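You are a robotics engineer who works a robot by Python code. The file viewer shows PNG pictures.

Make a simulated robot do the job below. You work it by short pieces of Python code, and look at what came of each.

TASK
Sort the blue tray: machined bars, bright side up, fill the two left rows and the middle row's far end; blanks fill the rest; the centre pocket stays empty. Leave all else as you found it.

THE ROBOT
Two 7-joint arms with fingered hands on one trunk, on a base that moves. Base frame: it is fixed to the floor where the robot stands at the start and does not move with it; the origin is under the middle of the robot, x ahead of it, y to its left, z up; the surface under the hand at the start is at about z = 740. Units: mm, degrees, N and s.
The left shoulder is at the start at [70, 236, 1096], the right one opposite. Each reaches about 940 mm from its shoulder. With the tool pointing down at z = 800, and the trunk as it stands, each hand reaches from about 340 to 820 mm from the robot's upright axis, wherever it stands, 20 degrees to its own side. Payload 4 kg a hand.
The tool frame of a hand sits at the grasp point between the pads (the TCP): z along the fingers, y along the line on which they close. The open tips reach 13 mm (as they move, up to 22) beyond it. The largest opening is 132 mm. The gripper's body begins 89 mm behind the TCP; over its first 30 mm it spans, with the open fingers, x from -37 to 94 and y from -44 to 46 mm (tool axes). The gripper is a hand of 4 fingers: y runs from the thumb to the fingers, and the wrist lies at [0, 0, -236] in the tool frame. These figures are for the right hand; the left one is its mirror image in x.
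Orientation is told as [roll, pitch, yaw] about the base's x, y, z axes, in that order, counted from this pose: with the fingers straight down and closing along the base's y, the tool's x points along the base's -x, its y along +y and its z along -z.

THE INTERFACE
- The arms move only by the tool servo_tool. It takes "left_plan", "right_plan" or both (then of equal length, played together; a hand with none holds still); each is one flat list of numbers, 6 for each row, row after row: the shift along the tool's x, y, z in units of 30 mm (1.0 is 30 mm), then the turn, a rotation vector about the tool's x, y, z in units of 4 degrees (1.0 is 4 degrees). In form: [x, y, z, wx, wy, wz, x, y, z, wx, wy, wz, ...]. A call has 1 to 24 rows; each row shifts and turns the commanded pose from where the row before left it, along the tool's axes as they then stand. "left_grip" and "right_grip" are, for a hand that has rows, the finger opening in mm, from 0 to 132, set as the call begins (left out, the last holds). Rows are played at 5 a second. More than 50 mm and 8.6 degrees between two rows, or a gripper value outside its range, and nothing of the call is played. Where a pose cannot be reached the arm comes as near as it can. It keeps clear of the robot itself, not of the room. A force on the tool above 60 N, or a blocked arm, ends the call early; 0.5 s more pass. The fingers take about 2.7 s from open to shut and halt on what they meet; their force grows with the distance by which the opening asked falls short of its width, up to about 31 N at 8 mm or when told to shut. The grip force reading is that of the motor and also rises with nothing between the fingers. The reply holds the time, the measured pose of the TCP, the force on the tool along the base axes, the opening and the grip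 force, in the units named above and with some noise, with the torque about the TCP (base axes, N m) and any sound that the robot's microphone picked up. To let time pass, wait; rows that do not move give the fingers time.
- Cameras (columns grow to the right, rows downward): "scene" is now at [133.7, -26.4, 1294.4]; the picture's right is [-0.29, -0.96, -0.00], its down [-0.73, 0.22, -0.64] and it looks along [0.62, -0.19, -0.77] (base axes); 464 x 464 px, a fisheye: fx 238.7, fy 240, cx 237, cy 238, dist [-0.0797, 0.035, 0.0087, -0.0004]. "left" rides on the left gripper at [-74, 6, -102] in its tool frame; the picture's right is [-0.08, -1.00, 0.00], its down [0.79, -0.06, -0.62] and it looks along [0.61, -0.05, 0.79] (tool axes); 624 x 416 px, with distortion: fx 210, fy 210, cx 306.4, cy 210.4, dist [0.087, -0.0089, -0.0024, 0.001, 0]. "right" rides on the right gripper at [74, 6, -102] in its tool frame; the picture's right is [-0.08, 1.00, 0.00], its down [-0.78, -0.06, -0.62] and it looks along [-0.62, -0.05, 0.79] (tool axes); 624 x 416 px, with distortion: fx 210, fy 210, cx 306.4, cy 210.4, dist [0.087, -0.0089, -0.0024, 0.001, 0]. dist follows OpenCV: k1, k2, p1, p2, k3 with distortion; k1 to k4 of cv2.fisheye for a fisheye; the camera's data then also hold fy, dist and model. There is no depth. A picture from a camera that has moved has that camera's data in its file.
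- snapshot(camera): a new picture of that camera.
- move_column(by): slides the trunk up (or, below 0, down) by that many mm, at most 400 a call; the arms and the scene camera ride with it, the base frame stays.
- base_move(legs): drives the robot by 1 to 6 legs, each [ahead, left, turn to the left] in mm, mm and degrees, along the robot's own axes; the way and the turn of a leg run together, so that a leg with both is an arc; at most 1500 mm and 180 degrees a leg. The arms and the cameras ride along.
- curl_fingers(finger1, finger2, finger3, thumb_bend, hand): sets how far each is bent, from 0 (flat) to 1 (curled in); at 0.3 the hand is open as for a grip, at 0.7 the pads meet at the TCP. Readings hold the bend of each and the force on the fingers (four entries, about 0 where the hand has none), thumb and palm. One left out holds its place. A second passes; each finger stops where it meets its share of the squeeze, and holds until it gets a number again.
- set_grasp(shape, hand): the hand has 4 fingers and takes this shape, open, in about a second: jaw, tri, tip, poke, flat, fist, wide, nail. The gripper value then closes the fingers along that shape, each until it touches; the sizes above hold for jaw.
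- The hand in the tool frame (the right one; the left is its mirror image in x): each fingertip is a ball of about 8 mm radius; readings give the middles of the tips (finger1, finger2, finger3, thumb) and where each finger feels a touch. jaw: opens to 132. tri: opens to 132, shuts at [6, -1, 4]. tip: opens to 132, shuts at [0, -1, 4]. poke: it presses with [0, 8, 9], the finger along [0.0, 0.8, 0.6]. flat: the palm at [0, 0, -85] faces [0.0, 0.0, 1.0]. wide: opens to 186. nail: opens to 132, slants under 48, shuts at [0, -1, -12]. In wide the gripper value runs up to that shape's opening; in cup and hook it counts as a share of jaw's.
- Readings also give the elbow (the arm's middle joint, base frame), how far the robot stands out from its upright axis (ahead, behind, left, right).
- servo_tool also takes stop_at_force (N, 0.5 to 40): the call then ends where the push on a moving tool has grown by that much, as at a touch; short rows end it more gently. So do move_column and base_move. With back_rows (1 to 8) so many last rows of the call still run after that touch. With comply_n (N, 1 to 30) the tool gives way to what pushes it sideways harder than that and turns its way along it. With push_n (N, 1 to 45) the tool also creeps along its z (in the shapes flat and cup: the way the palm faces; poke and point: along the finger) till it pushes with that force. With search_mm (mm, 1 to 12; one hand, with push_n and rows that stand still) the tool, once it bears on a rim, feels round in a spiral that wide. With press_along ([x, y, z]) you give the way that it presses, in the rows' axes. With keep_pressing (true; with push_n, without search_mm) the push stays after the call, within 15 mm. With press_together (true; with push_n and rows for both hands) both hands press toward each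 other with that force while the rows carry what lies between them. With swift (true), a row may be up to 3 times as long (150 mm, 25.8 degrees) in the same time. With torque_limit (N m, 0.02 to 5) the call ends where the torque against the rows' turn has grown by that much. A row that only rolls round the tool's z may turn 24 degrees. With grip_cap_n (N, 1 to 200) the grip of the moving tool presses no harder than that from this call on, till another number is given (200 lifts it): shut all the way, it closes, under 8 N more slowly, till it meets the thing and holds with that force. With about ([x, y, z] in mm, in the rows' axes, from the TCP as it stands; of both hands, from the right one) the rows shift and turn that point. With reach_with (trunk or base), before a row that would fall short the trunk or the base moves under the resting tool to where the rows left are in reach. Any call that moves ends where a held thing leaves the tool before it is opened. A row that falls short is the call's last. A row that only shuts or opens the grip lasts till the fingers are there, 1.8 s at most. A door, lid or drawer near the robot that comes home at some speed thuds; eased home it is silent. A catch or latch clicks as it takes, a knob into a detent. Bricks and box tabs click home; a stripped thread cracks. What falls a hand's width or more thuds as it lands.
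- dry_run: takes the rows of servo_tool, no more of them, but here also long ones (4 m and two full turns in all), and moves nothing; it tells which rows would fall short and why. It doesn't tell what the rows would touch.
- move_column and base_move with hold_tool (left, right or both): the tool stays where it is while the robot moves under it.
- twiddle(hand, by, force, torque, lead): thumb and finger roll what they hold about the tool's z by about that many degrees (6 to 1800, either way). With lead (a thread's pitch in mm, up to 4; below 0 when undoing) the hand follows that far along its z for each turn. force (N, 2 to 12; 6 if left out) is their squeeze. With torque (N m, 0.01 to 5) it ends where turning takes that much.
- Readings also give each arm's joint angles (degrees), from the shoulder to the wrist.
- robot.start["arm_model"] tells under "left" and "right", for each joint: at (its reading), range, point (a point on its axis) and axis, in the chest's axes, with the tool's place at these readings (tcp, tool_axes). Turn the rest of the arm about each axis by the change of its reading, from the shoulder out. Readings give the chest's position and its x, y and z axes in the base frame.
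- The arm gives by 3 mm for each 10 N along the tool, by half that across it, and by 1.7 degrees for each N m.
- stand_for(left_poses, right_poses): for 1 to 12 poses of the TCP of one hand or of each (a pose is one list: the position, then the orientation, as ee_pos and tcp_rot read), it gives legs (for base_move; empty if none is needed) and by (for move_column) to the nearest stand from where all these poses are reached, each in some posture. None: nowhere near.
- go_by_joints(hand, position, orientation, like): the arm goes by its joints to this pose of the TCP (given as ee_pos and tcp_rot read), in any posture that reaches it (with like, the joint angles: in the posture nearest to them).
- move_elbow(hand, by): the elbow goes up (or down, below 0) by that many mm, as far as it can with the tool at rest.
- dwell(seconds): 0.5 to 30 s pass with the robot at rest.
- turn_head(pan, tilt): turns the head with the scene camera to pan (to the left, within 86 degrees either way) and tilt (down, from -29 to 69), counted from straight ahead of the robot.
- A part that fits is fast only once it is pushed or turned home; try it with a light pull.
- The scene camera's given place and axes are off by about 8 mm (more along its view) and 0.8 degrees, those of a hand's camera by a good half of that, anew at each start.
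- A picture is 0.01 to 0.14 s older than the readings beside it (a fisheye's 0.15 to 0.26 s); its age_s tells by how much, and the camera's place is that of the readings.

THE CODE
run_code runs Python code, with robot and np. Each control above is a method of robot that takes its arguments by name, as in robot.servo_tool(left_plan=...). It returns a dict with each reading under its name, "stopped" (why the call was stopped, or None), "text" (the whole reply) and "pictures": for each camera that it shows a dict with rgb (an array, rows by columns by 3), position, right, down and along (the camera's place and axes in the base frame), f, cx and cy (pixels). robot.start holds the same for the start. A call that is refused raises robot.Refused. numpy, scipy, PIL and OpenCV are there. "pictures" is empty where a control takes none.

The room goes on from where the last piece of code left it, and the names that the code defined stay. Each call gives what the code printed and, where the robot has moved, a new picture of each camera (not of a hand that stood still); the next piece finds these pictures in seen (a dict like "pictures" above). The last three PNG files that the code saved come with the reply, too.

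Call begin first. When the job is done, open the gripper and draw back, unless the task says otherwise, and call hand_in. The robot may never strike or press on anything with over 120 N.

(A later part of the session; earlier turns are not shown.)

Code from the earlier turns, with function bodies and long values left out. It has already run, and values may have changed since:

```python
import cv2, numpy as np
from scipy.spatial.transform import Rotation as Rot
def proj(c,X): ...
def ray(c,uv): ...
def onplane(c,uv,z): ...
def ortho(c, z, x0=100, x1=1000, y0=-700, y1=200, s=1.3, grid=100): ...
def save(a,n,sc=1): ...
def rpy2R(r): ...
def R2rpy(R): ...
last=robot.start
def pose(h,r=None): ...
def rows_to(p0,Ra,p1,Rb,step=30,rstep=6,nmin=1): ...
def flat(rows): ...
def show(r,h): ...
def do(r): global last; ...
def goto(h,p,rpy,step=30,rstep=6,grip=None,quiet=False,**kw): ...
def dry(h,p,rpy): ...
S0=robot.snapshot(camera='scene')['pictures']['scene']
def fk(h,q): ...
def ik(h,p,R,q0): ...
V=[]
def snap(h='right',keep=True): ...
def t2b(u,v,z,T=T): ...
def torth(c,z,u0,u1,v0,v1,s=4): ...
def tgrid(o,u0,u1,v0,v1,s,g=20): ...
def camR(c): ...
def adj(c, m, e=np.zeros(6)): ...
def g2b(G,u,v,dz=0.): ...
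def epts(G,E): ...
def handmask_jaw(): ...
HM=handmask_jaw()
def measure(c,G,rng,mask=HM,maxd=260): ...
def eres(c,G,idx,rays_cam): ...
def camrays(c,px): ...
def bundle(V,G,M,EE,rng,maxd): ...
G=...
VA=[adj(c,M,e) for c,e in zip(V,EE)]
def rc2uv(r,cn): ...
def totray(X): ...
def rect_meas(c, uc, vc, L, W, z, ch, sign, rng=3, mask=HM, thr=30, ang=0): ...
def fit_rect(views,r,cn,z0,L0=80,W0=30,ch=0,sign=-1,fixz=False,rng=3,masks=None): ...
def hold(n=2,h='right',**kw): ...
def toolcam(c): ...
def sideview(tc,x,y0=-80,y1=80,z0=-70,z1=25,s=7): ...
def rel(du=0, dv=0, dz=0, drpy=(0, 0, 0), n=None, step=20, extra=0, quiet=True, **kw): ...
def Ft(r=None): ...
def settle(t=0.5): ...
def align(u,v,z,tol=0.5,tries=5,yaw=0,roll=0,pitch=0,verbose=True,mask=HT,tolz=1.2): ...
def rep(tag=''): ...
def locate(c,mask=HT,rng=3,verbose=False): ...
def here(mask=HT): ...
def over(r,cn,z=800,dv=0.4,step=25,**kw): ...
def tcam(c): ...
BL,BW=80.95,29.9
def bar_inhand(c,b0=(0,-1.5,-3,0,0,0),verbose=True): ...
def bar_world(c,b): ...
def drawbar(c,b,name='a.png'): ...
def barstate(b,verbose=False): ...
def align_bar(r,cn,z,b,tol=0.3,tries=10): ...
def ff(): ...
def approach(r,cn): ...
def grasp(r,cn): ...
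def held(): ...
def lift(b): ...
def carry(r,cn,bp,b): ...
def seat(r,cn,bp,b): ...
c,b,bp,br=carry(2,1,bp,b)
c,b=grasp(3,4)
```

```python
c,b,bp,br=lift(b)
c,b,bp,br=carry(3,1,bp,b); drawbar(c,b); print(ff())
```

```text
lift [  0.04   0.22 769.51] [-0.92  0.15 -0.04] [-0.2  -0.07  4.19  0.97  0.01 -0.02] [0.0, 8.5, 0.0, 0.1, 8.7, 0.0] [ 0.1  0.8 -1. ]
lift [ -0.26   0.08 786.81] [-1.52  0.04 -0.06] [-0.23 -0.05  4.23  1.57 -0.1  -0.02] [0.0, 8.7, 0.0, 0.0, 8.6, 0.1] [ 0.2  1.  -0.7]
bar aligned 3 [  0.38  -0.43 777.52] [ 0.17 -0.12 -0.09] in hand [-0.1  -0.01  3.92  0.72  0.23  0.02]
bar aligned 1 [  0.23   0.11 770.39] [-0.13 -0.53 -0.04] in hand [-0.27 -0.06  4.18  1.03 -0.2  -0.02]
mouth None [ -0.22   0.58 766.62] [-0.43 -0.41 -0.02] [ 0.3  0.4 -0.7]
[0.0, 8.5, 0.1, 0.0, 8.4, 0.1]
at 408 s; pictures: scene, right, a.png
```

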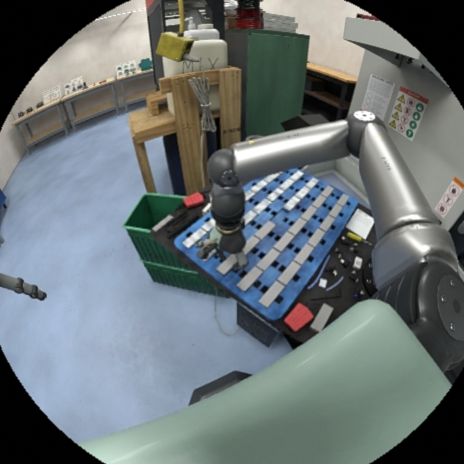

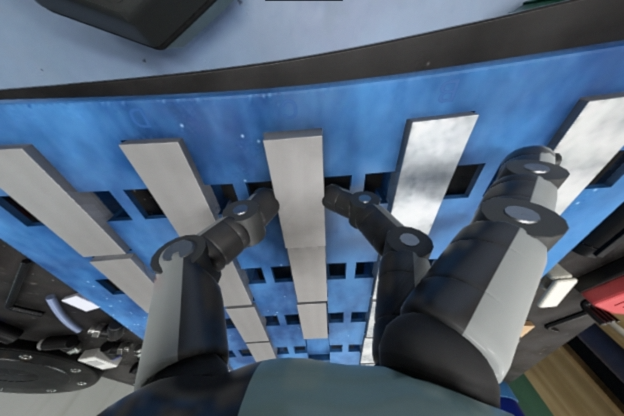

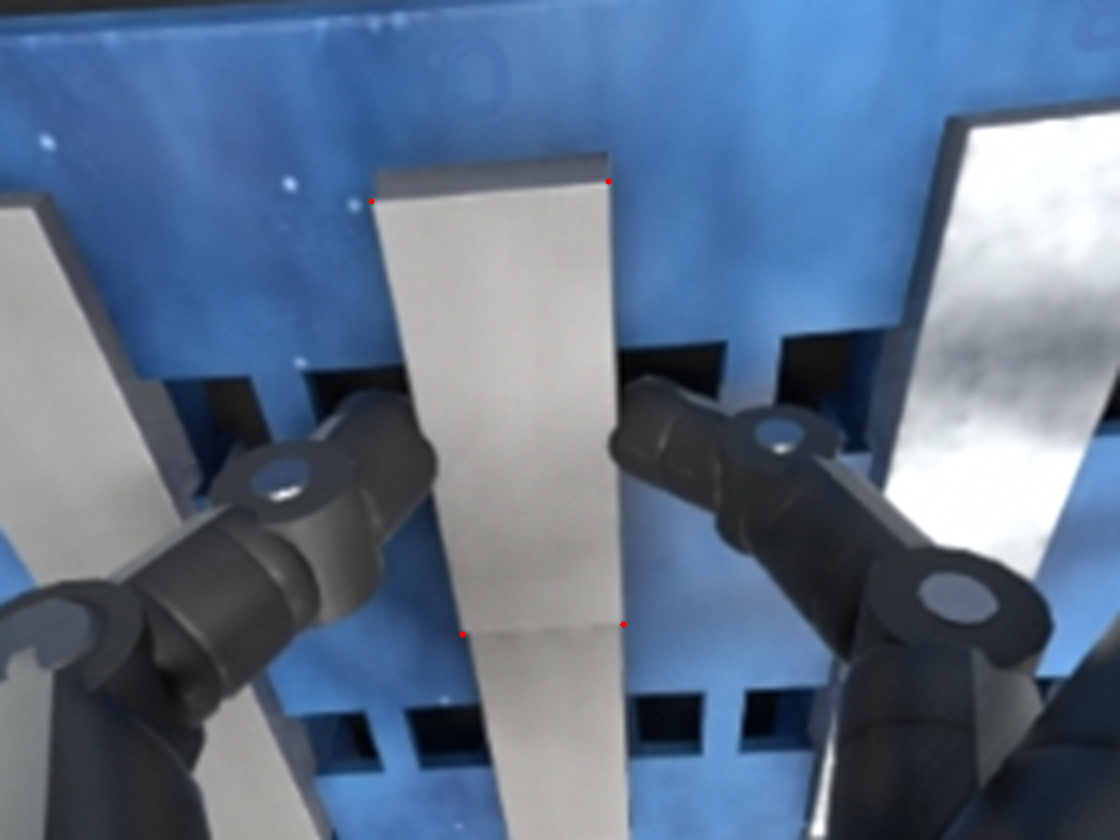

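```python
c=seat(3,1,bp,b)
rel(dz=40,n=3); do(robot.set_grasp(shape='jaw',hand='right'))
W=[]
for (u,v,z) in [(-230,-70,850),(-230,80,850),(-70,80,850),(-70,-70,850),(100,-70,850),(100,50,850)]:
    p=t2b(u,v,z); t=dry('right',p,[0,0,G[2]])
    if 'every row' not in t: print('skip',u,v,t[:120]); continue
    goto('right',p,[0,0,G[2]],quiet=True); c,p,rp=here(HM); W.append(c); print(p.round(1),c['n'],round(c['md'],2))
box=(-330,330,-210,210)
ims=[torth(c['adj'],761,*box,1.0) for c in W]
while len(ims)%2: ims.append(ims[0]*0)
save(np.vstack([np.hstack(ims[i:i+2]) for i in range(0,len(ims),2)]),'a.png')
```

```text
seated None [ -0.02  -0.15 760.48] [ 0.22 -0.43  0.05] [-0.3 -0.3 -0.1]
open None [-258.5   -1.9  765.7] [-258.5    -0.4   766.28] [ 0.5   0.07 -0.05] [ 0.2 -0.8  3.6] [0.0, 3.5, 0.1, 0.1, 2.8, 0.0] 116.5
up None [-258.5   -0.7  792.2] [-258.46   -0.05  791.29] [ 0.54  0.   -0.08] [ 0.2 -0.8  0.6] [0.0, 0.0, 0.0, 0.1, 0.0, 0.1] 118.6
bar [-0.75 -0.1  31.08  0.86 -0.57 -0.1 ] n [ 9  9 13 13] med 0.09
left at [  0.06   0.14 760.21] [-0.33 -0.56  0.02]
[-229.9  -70.   850.3] 135 0.07
[-230.3   80.8  850.7] 119 0.08
[-70.8  79.6 849.7] 133 0.08
[-72.2 -70.6 849.5] 136 0.08
[ 98.5 -69.5 848.8] 144 0.08
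[100.3  50.8 849.8] 157 0.08
at 429 s; pictures: scene, right, a.png
```

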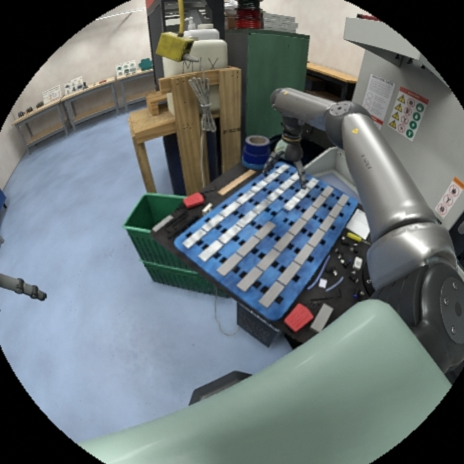

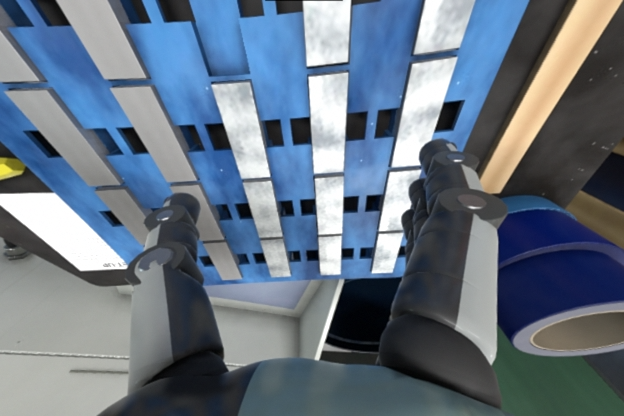

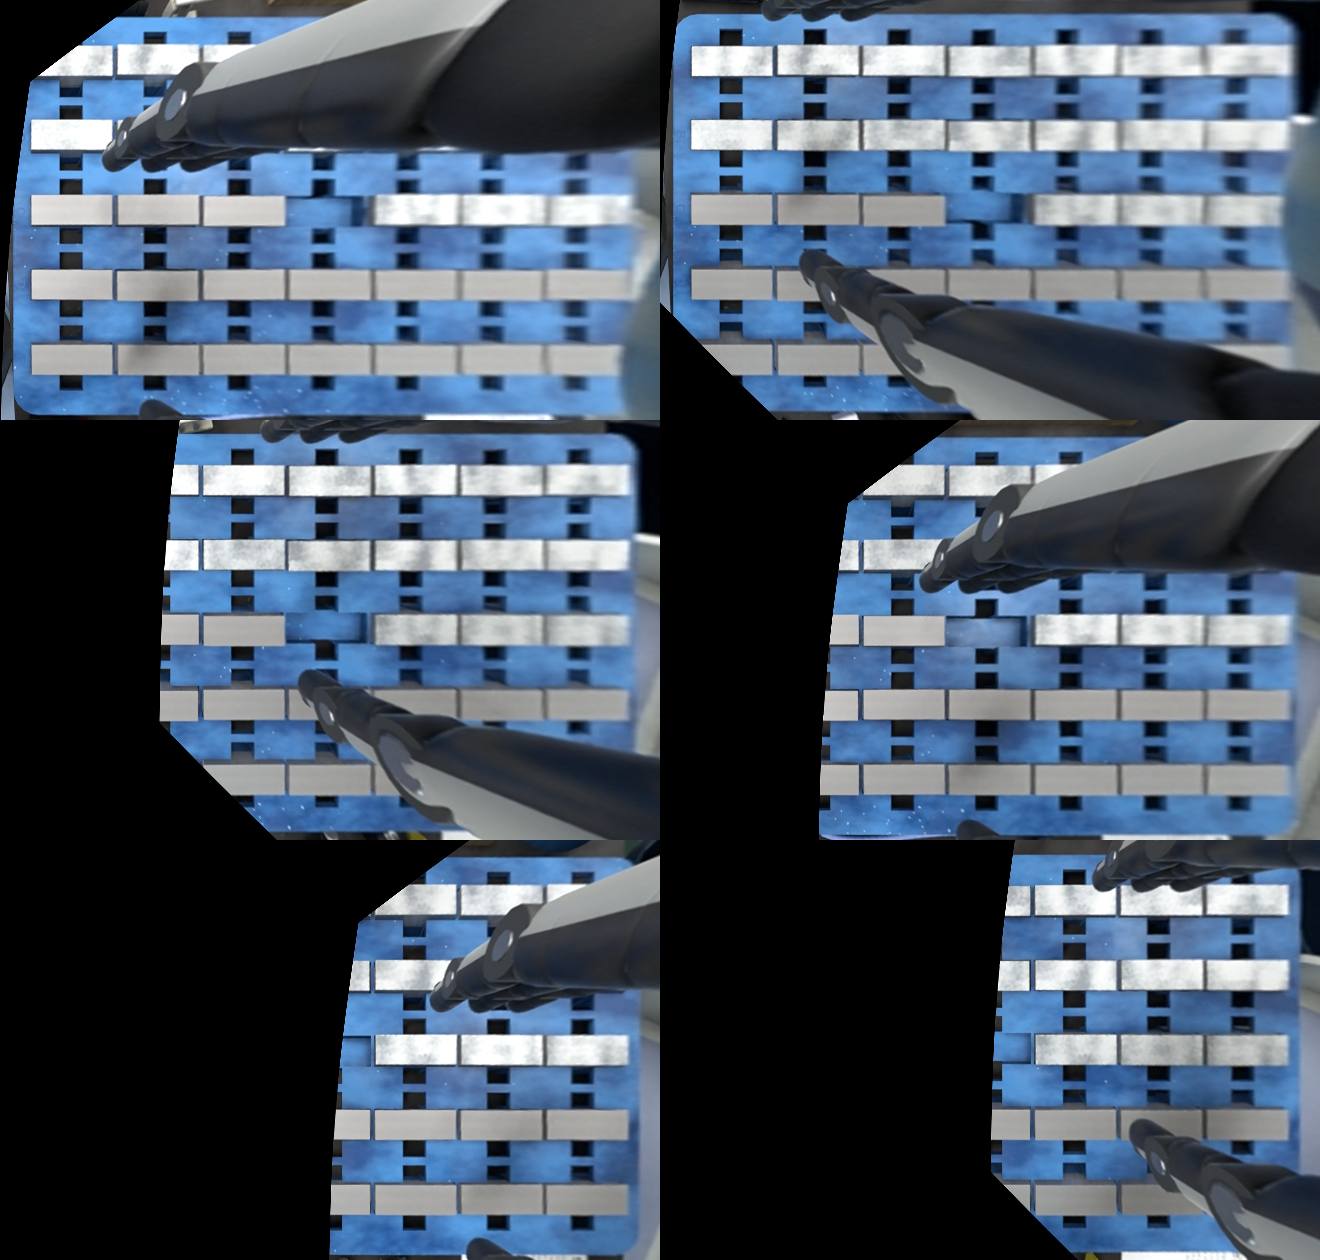

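```python
for k in [(1,1),(1,2),(1,4),(2,1),(2,2),(2,3),(2,4),(3,1),(3,2),(3,3),(4,2),(4,3),(5,2)]:
    o=fit_rect([c['adj'] for c in W],*k,761.15,BL,BW); print(k,o[0].round(2),o[1])
print(dry('right',[600,-200,930],[0,0,G[2]])[:100])
goto('right',[600,-200,930],[0,0,G[2]])
t=dry('right',[440,-300,960],[0,0,G[2]]); print(t[:200])
if 'every row' in t: goto('right',[440,-300,960],[0,0,G[2]])
else:
    t=dry('right',[520,-300,940],[0,0,G[2]]); print(t[:200])
    if 'every row' in t: goto('right',[520,-300,940],[0,0,G[2]])
r=do(robot.base_move(legs=[[-90,-40,0]])); print(r['stopped'],r['robot x, y, heading']); show(r,'right')
do(robot.turn_head(pan=-25,tilt=48)); settle()
S9=robot.snapshot(camera='scene')['pictures']['scene']
save(np.hstack([ortho(S0,752,200,1000,-700,200,0.8),ortho(S9,752,200,1000,-700,200,0.8)]),'a.png')
```

```text
(1, 1) [ -2.41  -3.64   0.02  77.08  28.38 769.82] 1
(1, 2) [-19.61 -20.73  -0.24 108.51  19.27 828.58] 2
(1, 4) [  0.02  -0.51   0.16  80.32  29.84 760.17] 2
(2, 1) [ -0.54   0.23  -0.16  80.67  29.81 761.21] 2
(2, 2) [ -0.15  -0.29  -0.1   80.94  29.82 761.32] 3
(2, 3) [  0.24   0.45   0.39  80.8   29.7  761.23] 2
(2, 4) [ -1.13  -0.86   0.09  81.16  29.83 761.21] 3
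(3, 1) [ -0.44   0.13   0.08  80.88  29.93 761.01] 2
(3, 2) [  0.26   0.26   0.14  80.84  29.92 761.09] 4
(3, 3) [  0.11  -1.04   0.12  80.82  29.83 761.15] 2
(4, 2) [ -0.53  -0.96   0.13  80.82  29.96 761.15] 3
(4, 3) [  0.     0.34   0.19  80.94  29.85 761.08] 2
(5, 2) [ -2.88   4.85  -0.05  85.27  28.42 771.9 ] 2
every row is in reach
right fingertips at the last pose, as now bent (base frame): [[662.0, -153.0, 
t 431.5 stop None | right [599.4, -200.0, 928.6] [-0.1, 0.0, -71.0] F [0.0, -0.1, -0.3] w 131.2 gf 0.1
right hand would fall short: row 3, 4 (row 3: joint 3, 5 at its end (1 is at the shoulder); short by 41.0 mm and 0.0 degrees; another posture of the arm reaches the last pose; with reach_with the robo
right hand would fall short: row 3 (row 3: joint 3, 5 at its end (1 is at the shoulder); short by 21.0 mm and 0.0 degrees; another posture of the arm reaches the last pose; with reach_with the robot l
None [-0.7, 122.2, 0.0]
t 433.2 stop None | right [509.3, -238.3, 929.1] [-0.1, 0.2, -70.8] F [0.6, 0.6, 0.3] w 131.2 gf 0.2
at 435 s; pictures: scene, right, left, a.png
```

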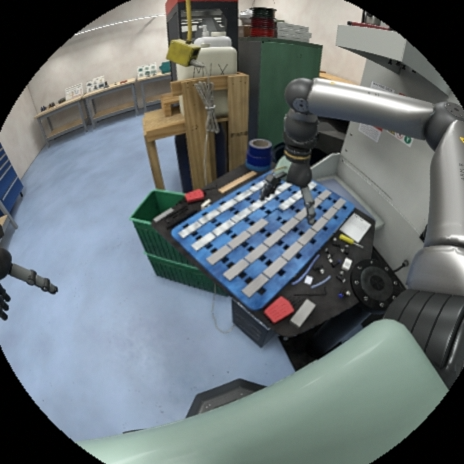

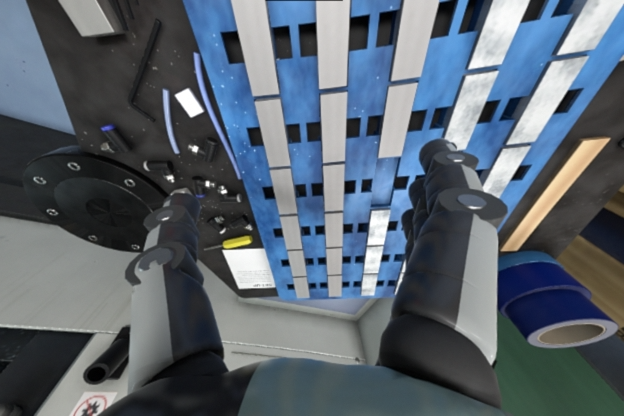

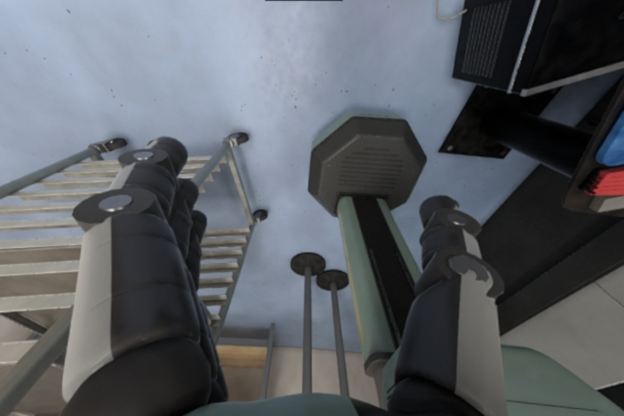

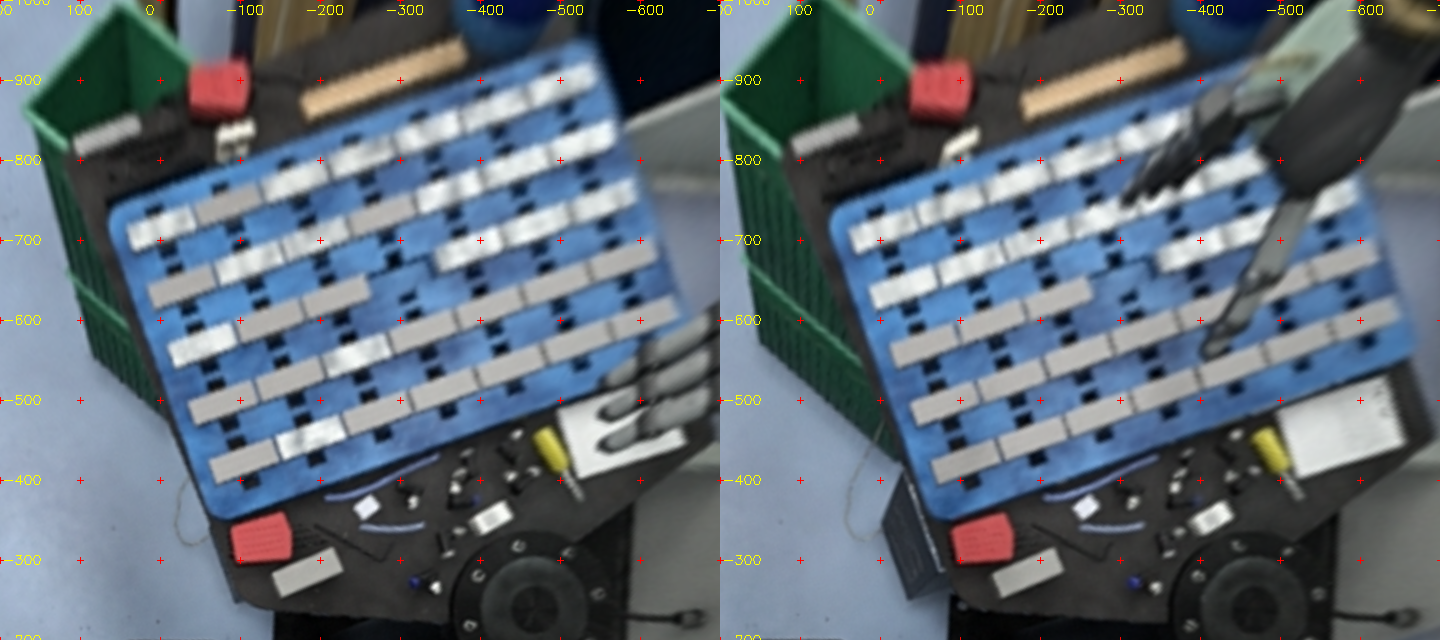

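```python
def crop(c,X,hw=45,sc=7):
    p=proj(c,np.array(X,float)); x,y=int(p[0]),int(p[1])
    im=cv2.copyMakeBorder(c['rgb'],hw,hw,hw,hw,0)
    if not(0<=x<c['rgb'].shape[1] and 0<=y<c['rgb'].shape[0]): return np.zeros((2*hw*sc,2*hw*sc,3),np.uint8)
    return cv2.resize(im[y:y+2*hw,x:x+2*hw],None,fx=sc,fy=sc,interpolation=cv2.INTER_CUBIC)
Xw=[820,-92,752]
print([ (i,proj(c,np.array(Xw,float)).round()) for i,c in enumerate(VA)])
ims=[crop(VA[i],Xw,45,5) for i in (0,7,8,9,10,11)]
save(np.vstack([np.hstack(ims[:3]),np.hstack(ims[3:])]),'a.png')
save(VA[10]['rgb'],'b.png',2); save(VA[11]['rgb'],'c.png',2)
```

```text
[(0, array([525.,  72.])), (1, array([-10000., -10000.])), (2, array([-10000., -10000.])), (3, array([610., 195.])), (4, array([-10000., -10000.])), (5, array([-10000., -10000.])), (6, array([-10000., -10000.])), (7, array([413., 290.])), (8, array([534., 244.])), (9, array([451., 245.])), (10, array([394., 170.])), (11, array([474.,   9.])), (12, array([-10000., -10000.]))]
at 435 s; pictures: a.png, b.png, c.png
```

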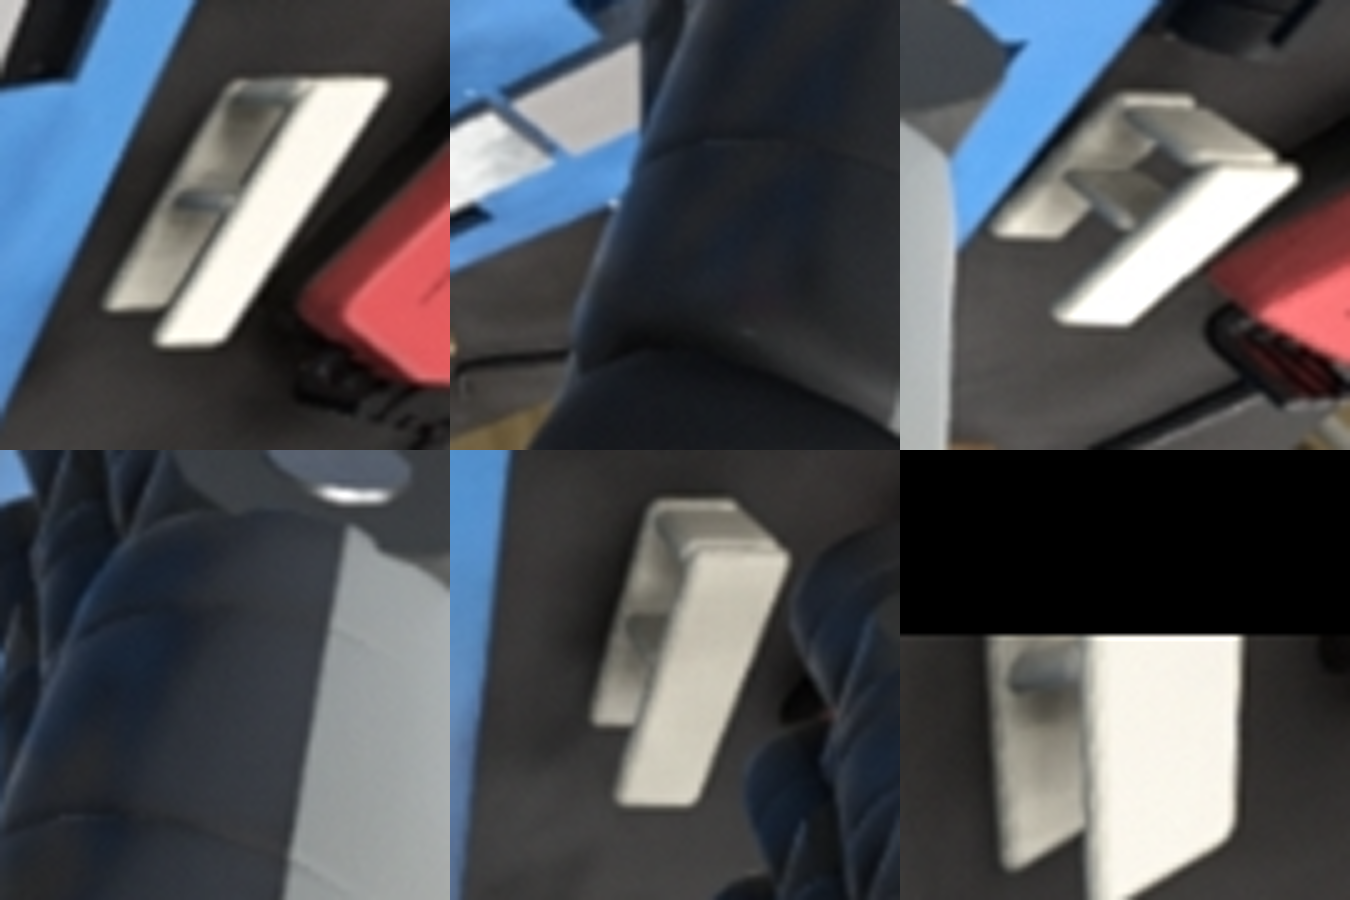

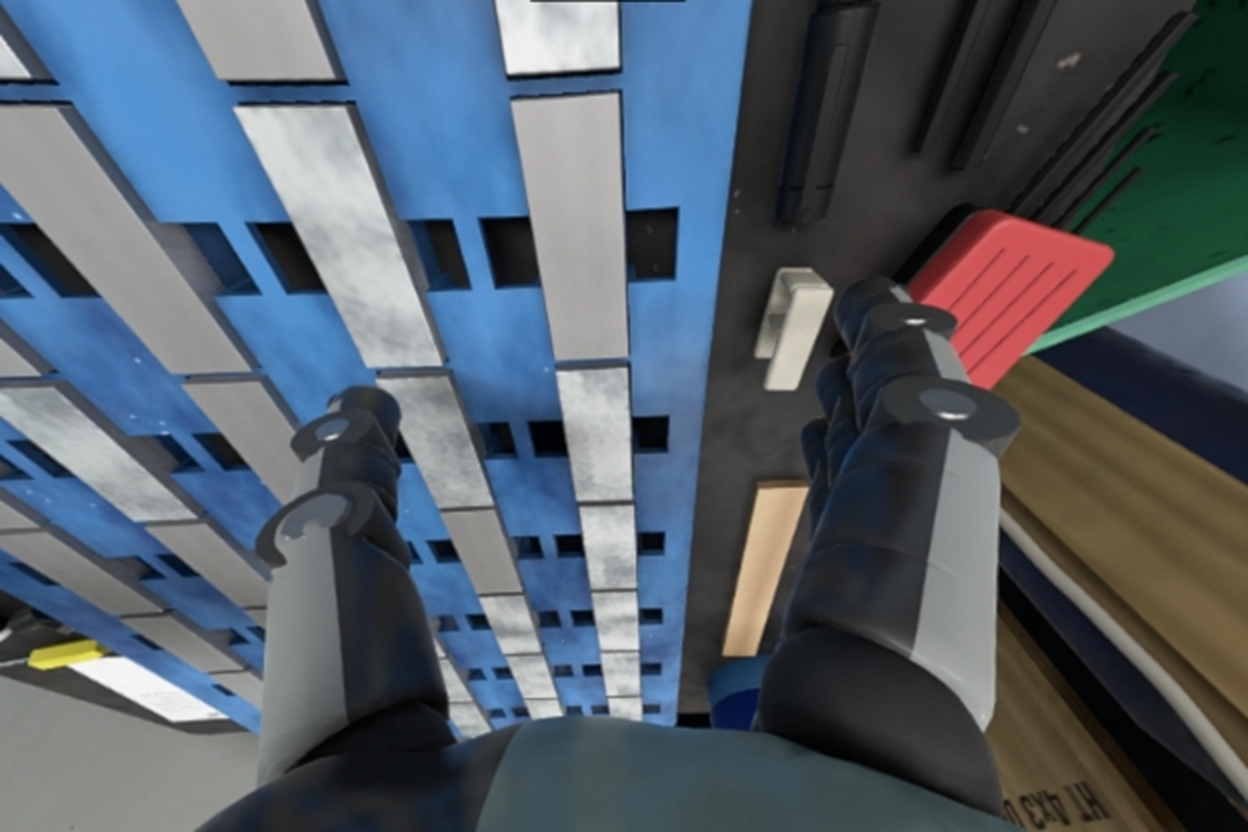

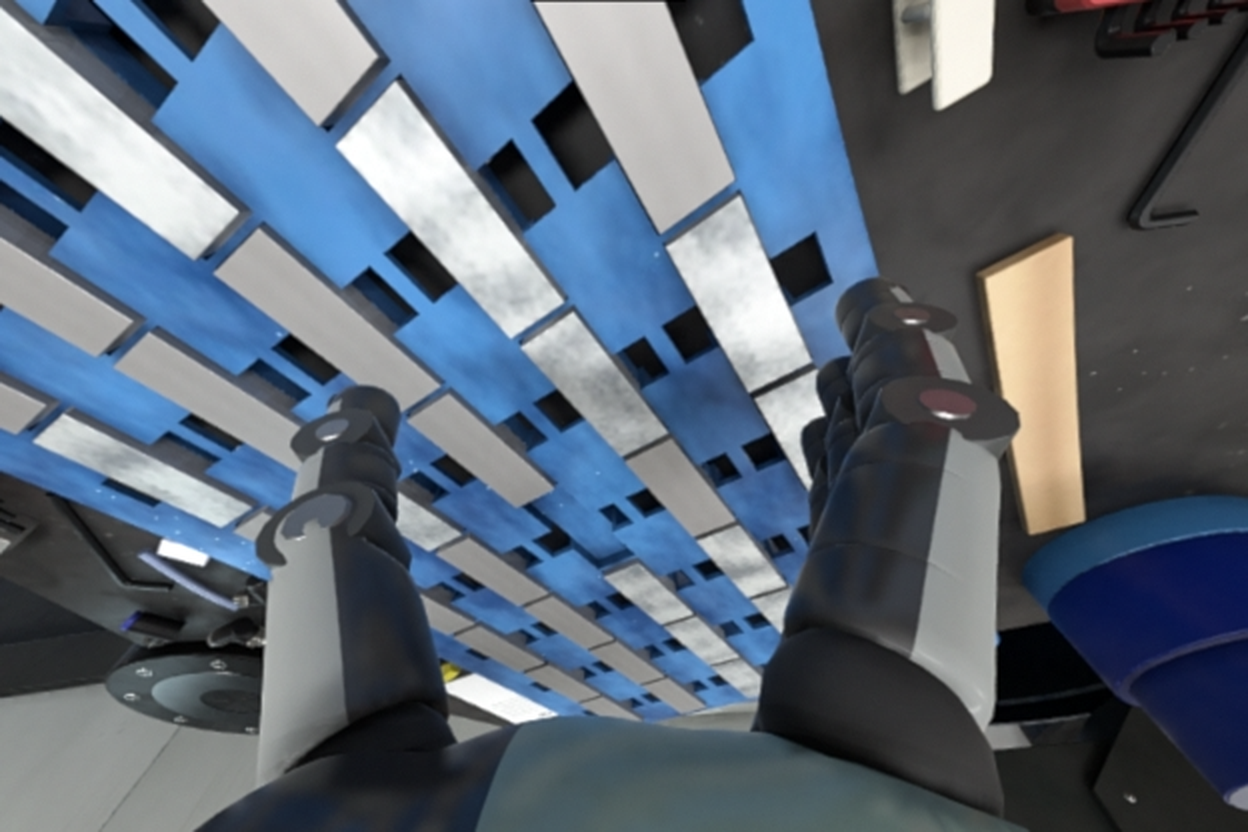

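```python
r=do(robot.base_move(legs=[[90,40,0]])); print(r['stopped'],r['robot x, y, heading'])
goto('right',[640,-150,880],[0,0,-68.8])
N=[]
for i in (8,10):
    p=V[i]['tcp']; goto('right',p+[0,0,25],R2rpy(V[i]['R']),quiet=True); goto('right',p,R2rpy(V[i]['R'])); c,pp,rp=here(HM); N.append(c)
ims=[crop(VA[8],Xw,45,6),crop(VA[10],Xw,45,6),crop(N[0]['adj'],Xw,45,6),crop(N[1]['adj'],Xw,45,6)]
save(np.vstack([np.hstack(ims[:2]),np.hstack(ims[2:])]),'a.png'); save(N[1]['rgb'],'b.png',2)
```

```text
None [89.3, 158.8, 0.3]
t 438.0 stop None | right [640.6, -148.7, 878.7] [0.1, 0.3, -68.9] F [-0.4, -0.2, 0.2] w 131.2 gf 0.1
t 439.8 stop None | right [571.6, -74.1, 809.7] [-0.4, 0.2, -68.1] F [0.7, 0.6, 0.1] w 131.2 gf 0.0
t 442.6 stop None | right [743.4, -109.4, 809.6] [0.3, 0.0, -69.0] F [-0.3, -0.1, -0.6] w 131.2 gf 0.0
at 443 s; pictures: scene, right, left, a.png, b.png
```

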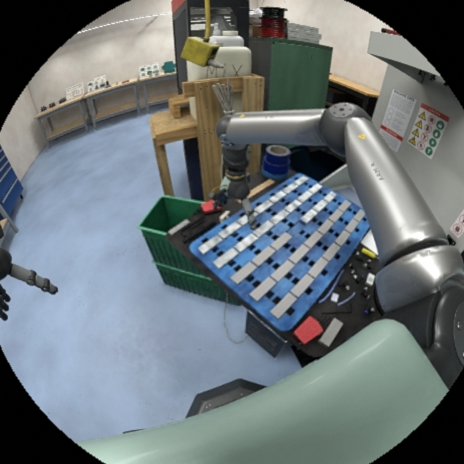

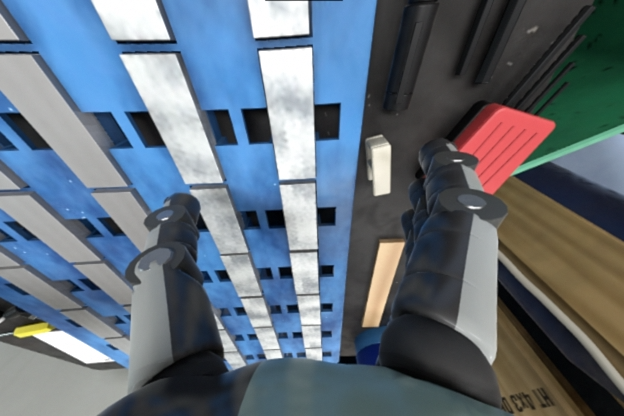

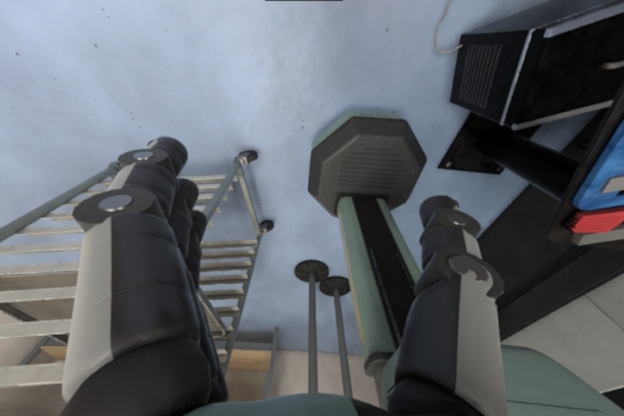

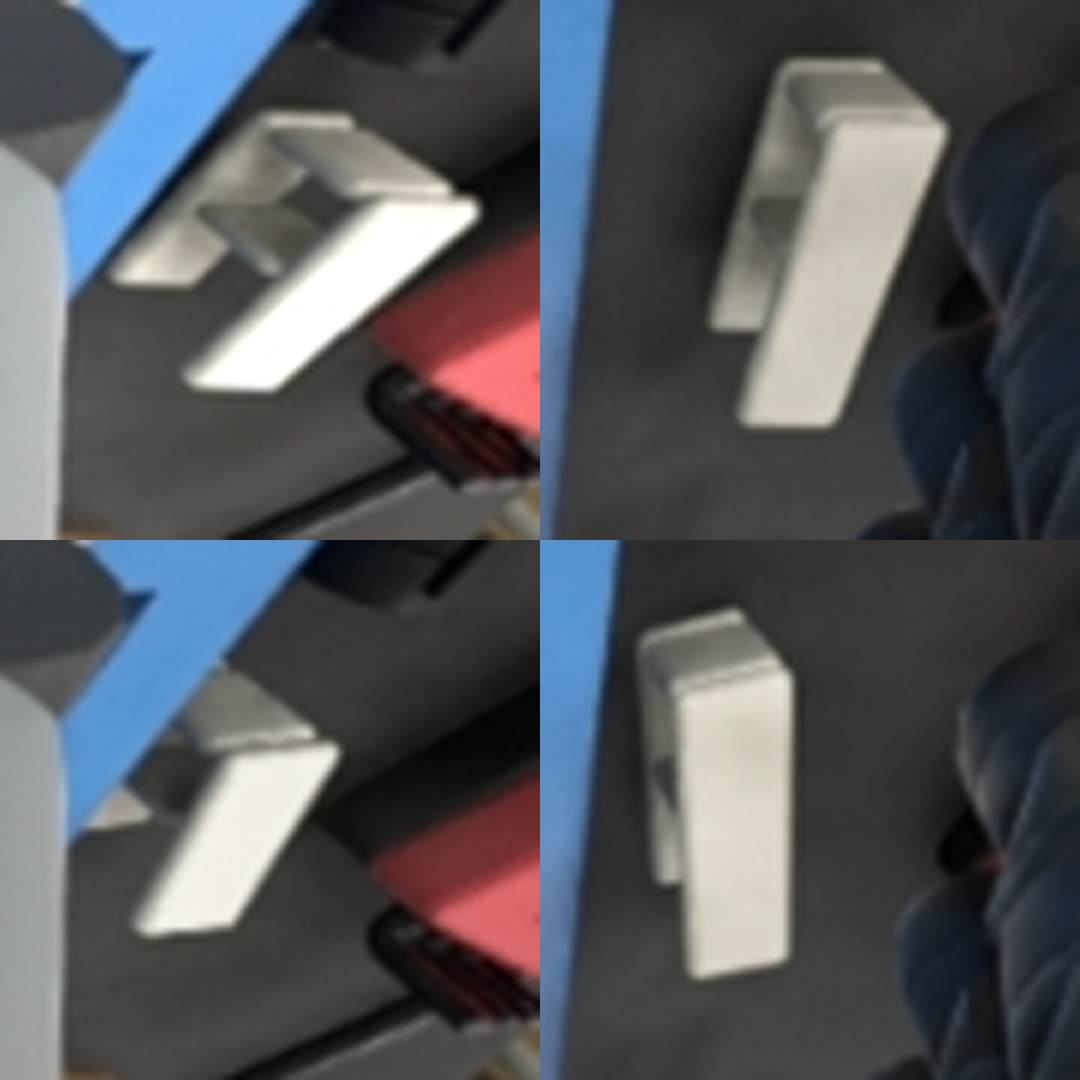

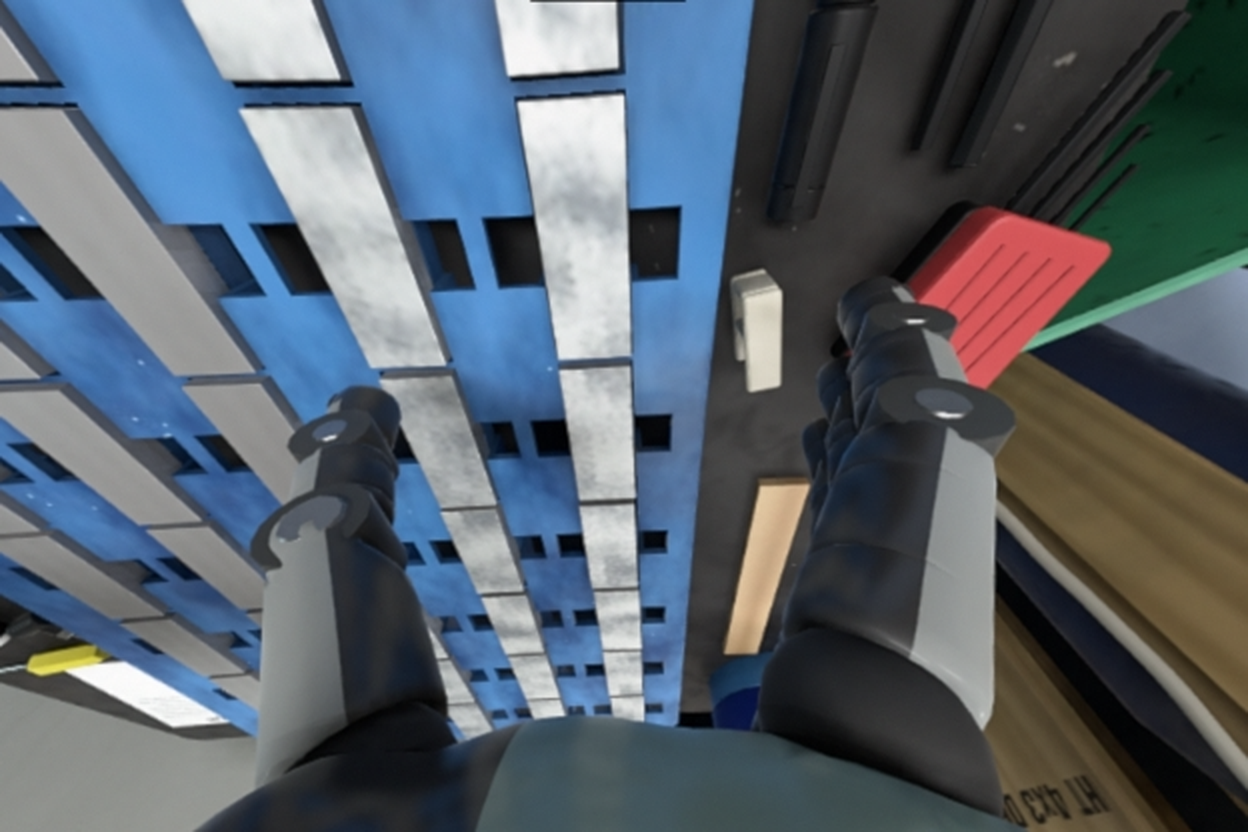

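```python
def px(c,q,hw=45,sc=6):
    p=proj(c,np.array(Xw,float)); return np.array(q)/sc-0.5+[int(p[0])-hw,int(p[1])-hw]
def tri(pairs):
    A=np.zeros((3,3));B=np.zeros(3)
    for c,q in pairs:
        d=ray(c,px(c,q))[0]; Pm=np.eye(3)-np.outer(d,d); A+=Pm;B+=Pm@c['position']
    return totray(np.linalg.solve(A,B))
a0=tri([(VA[8],(425,203)),(VA[10],(350,125))]); a1=tri([(VA[8],(232,386)),(VA[10],(248,424))])
b0=tri([(N[0]['adj'],(285,208)),(N[0+1]['adj'],(196,145))]); b1=tri([(N[0]['adj'],(188,390)),(N[1]['adj'],(202,428))])
ang=lambda d:np.degrees(np.arctan2(d[1],d[0]))
print(a0.round(1),a1.round(1),b0.round(1),b1.round(1),'shift',((b0+b1-a0-a1)/2).round(1),'turn',round(ang(b1-b0)-ang(a1-a0),1))
def check(c,k):
    u,v=rc2uv(*k); b0=np.r_[c['Rtrue'].T@(t2b(u,v,761.15)-c['ptrue']),Rot.from_matrix(c['Rtrue'].T@rpy2R([0,0,G[2]])).as_rotvec(degrees=True)]
    bb=bar_inhand(c,b0); q1,q2=bar_world(c,bb); print(k,(q1-[u,v,0]).round(2),q2.round(2))
check(N[1],(1,2))
for k in [(1,1),(5,2)]:
    u,v=rc2uv(*k); goto('right',t2b(u+10,v,815),[0,0,G[2]],quiet=True); c,p,rp=here(HM); check(c,k)
goto('right',[600,-200,930],[0,0,G[2]])
r=do(robot.move_column(by=60))
r=do(robot.base_move(legs=[[-90,-40,0]])); print(r['stopped'],r['robot x, y, heading']); show(r,'right')
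```

```text
[-153.9  232.8  758.7] [-111.8  229.   760.1] [-152.8  214.8  758.1] [-111.4  221.9  760.3] shift [  0.8 -12.6  -0.2] turn 14.9
bar [31.91 -3.54 49.97  0.37 -1.1   1.25] n [ 9  9 13 13] med 0.09
(1, 2) [ -0.     0.22 760.15] [ 0.14 -1.06 -0.04]
bar [ 9.42 -0.8  54.76 -0.16  0.18  0.13] n [ 9  9 13 13] med 0.01
(1, 1) [ -0.11  -0.92 761.17] [-0.05  0.02  0.01]
bar [ 8.87 -0.42 54.35 -0.75  0.09  0.23] n [ 9  9 13 13] med 0.07
(5, 2) [  0.43  -0.24 760.93] [ 0.49  0.04 -0.17]
t 450.2 stop None | right [598.8, -203.4, 930.7] [0.0, 0.5, -70.1] F [0.4, 0.1, 0.0] w 131.2 gf 0.1
None [-2.3, 122.7, 0.0]
t 453.3 stop None | right [509.7, -242.4, 991.2] [0.0, 0.5, -70.1] F [0.0, -0.6, 0.4] w 131.2 gf 0.1
at 453 s; pictures: scene, right, left
```

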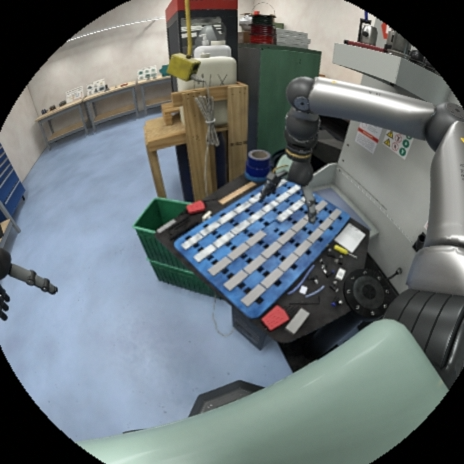

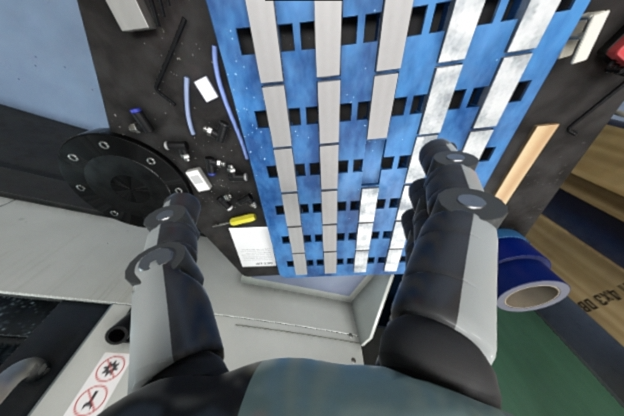

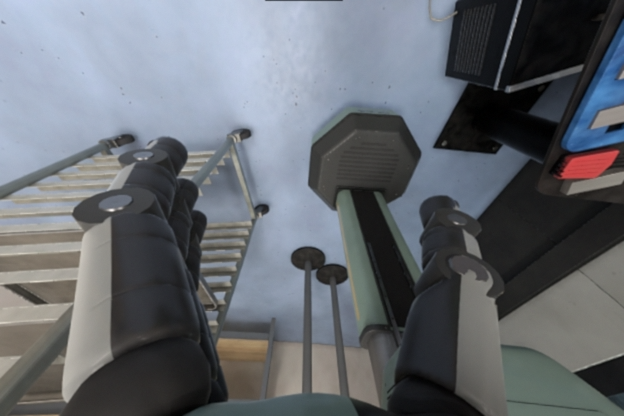

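Request:
hand_in()

```text
Handed in.
```

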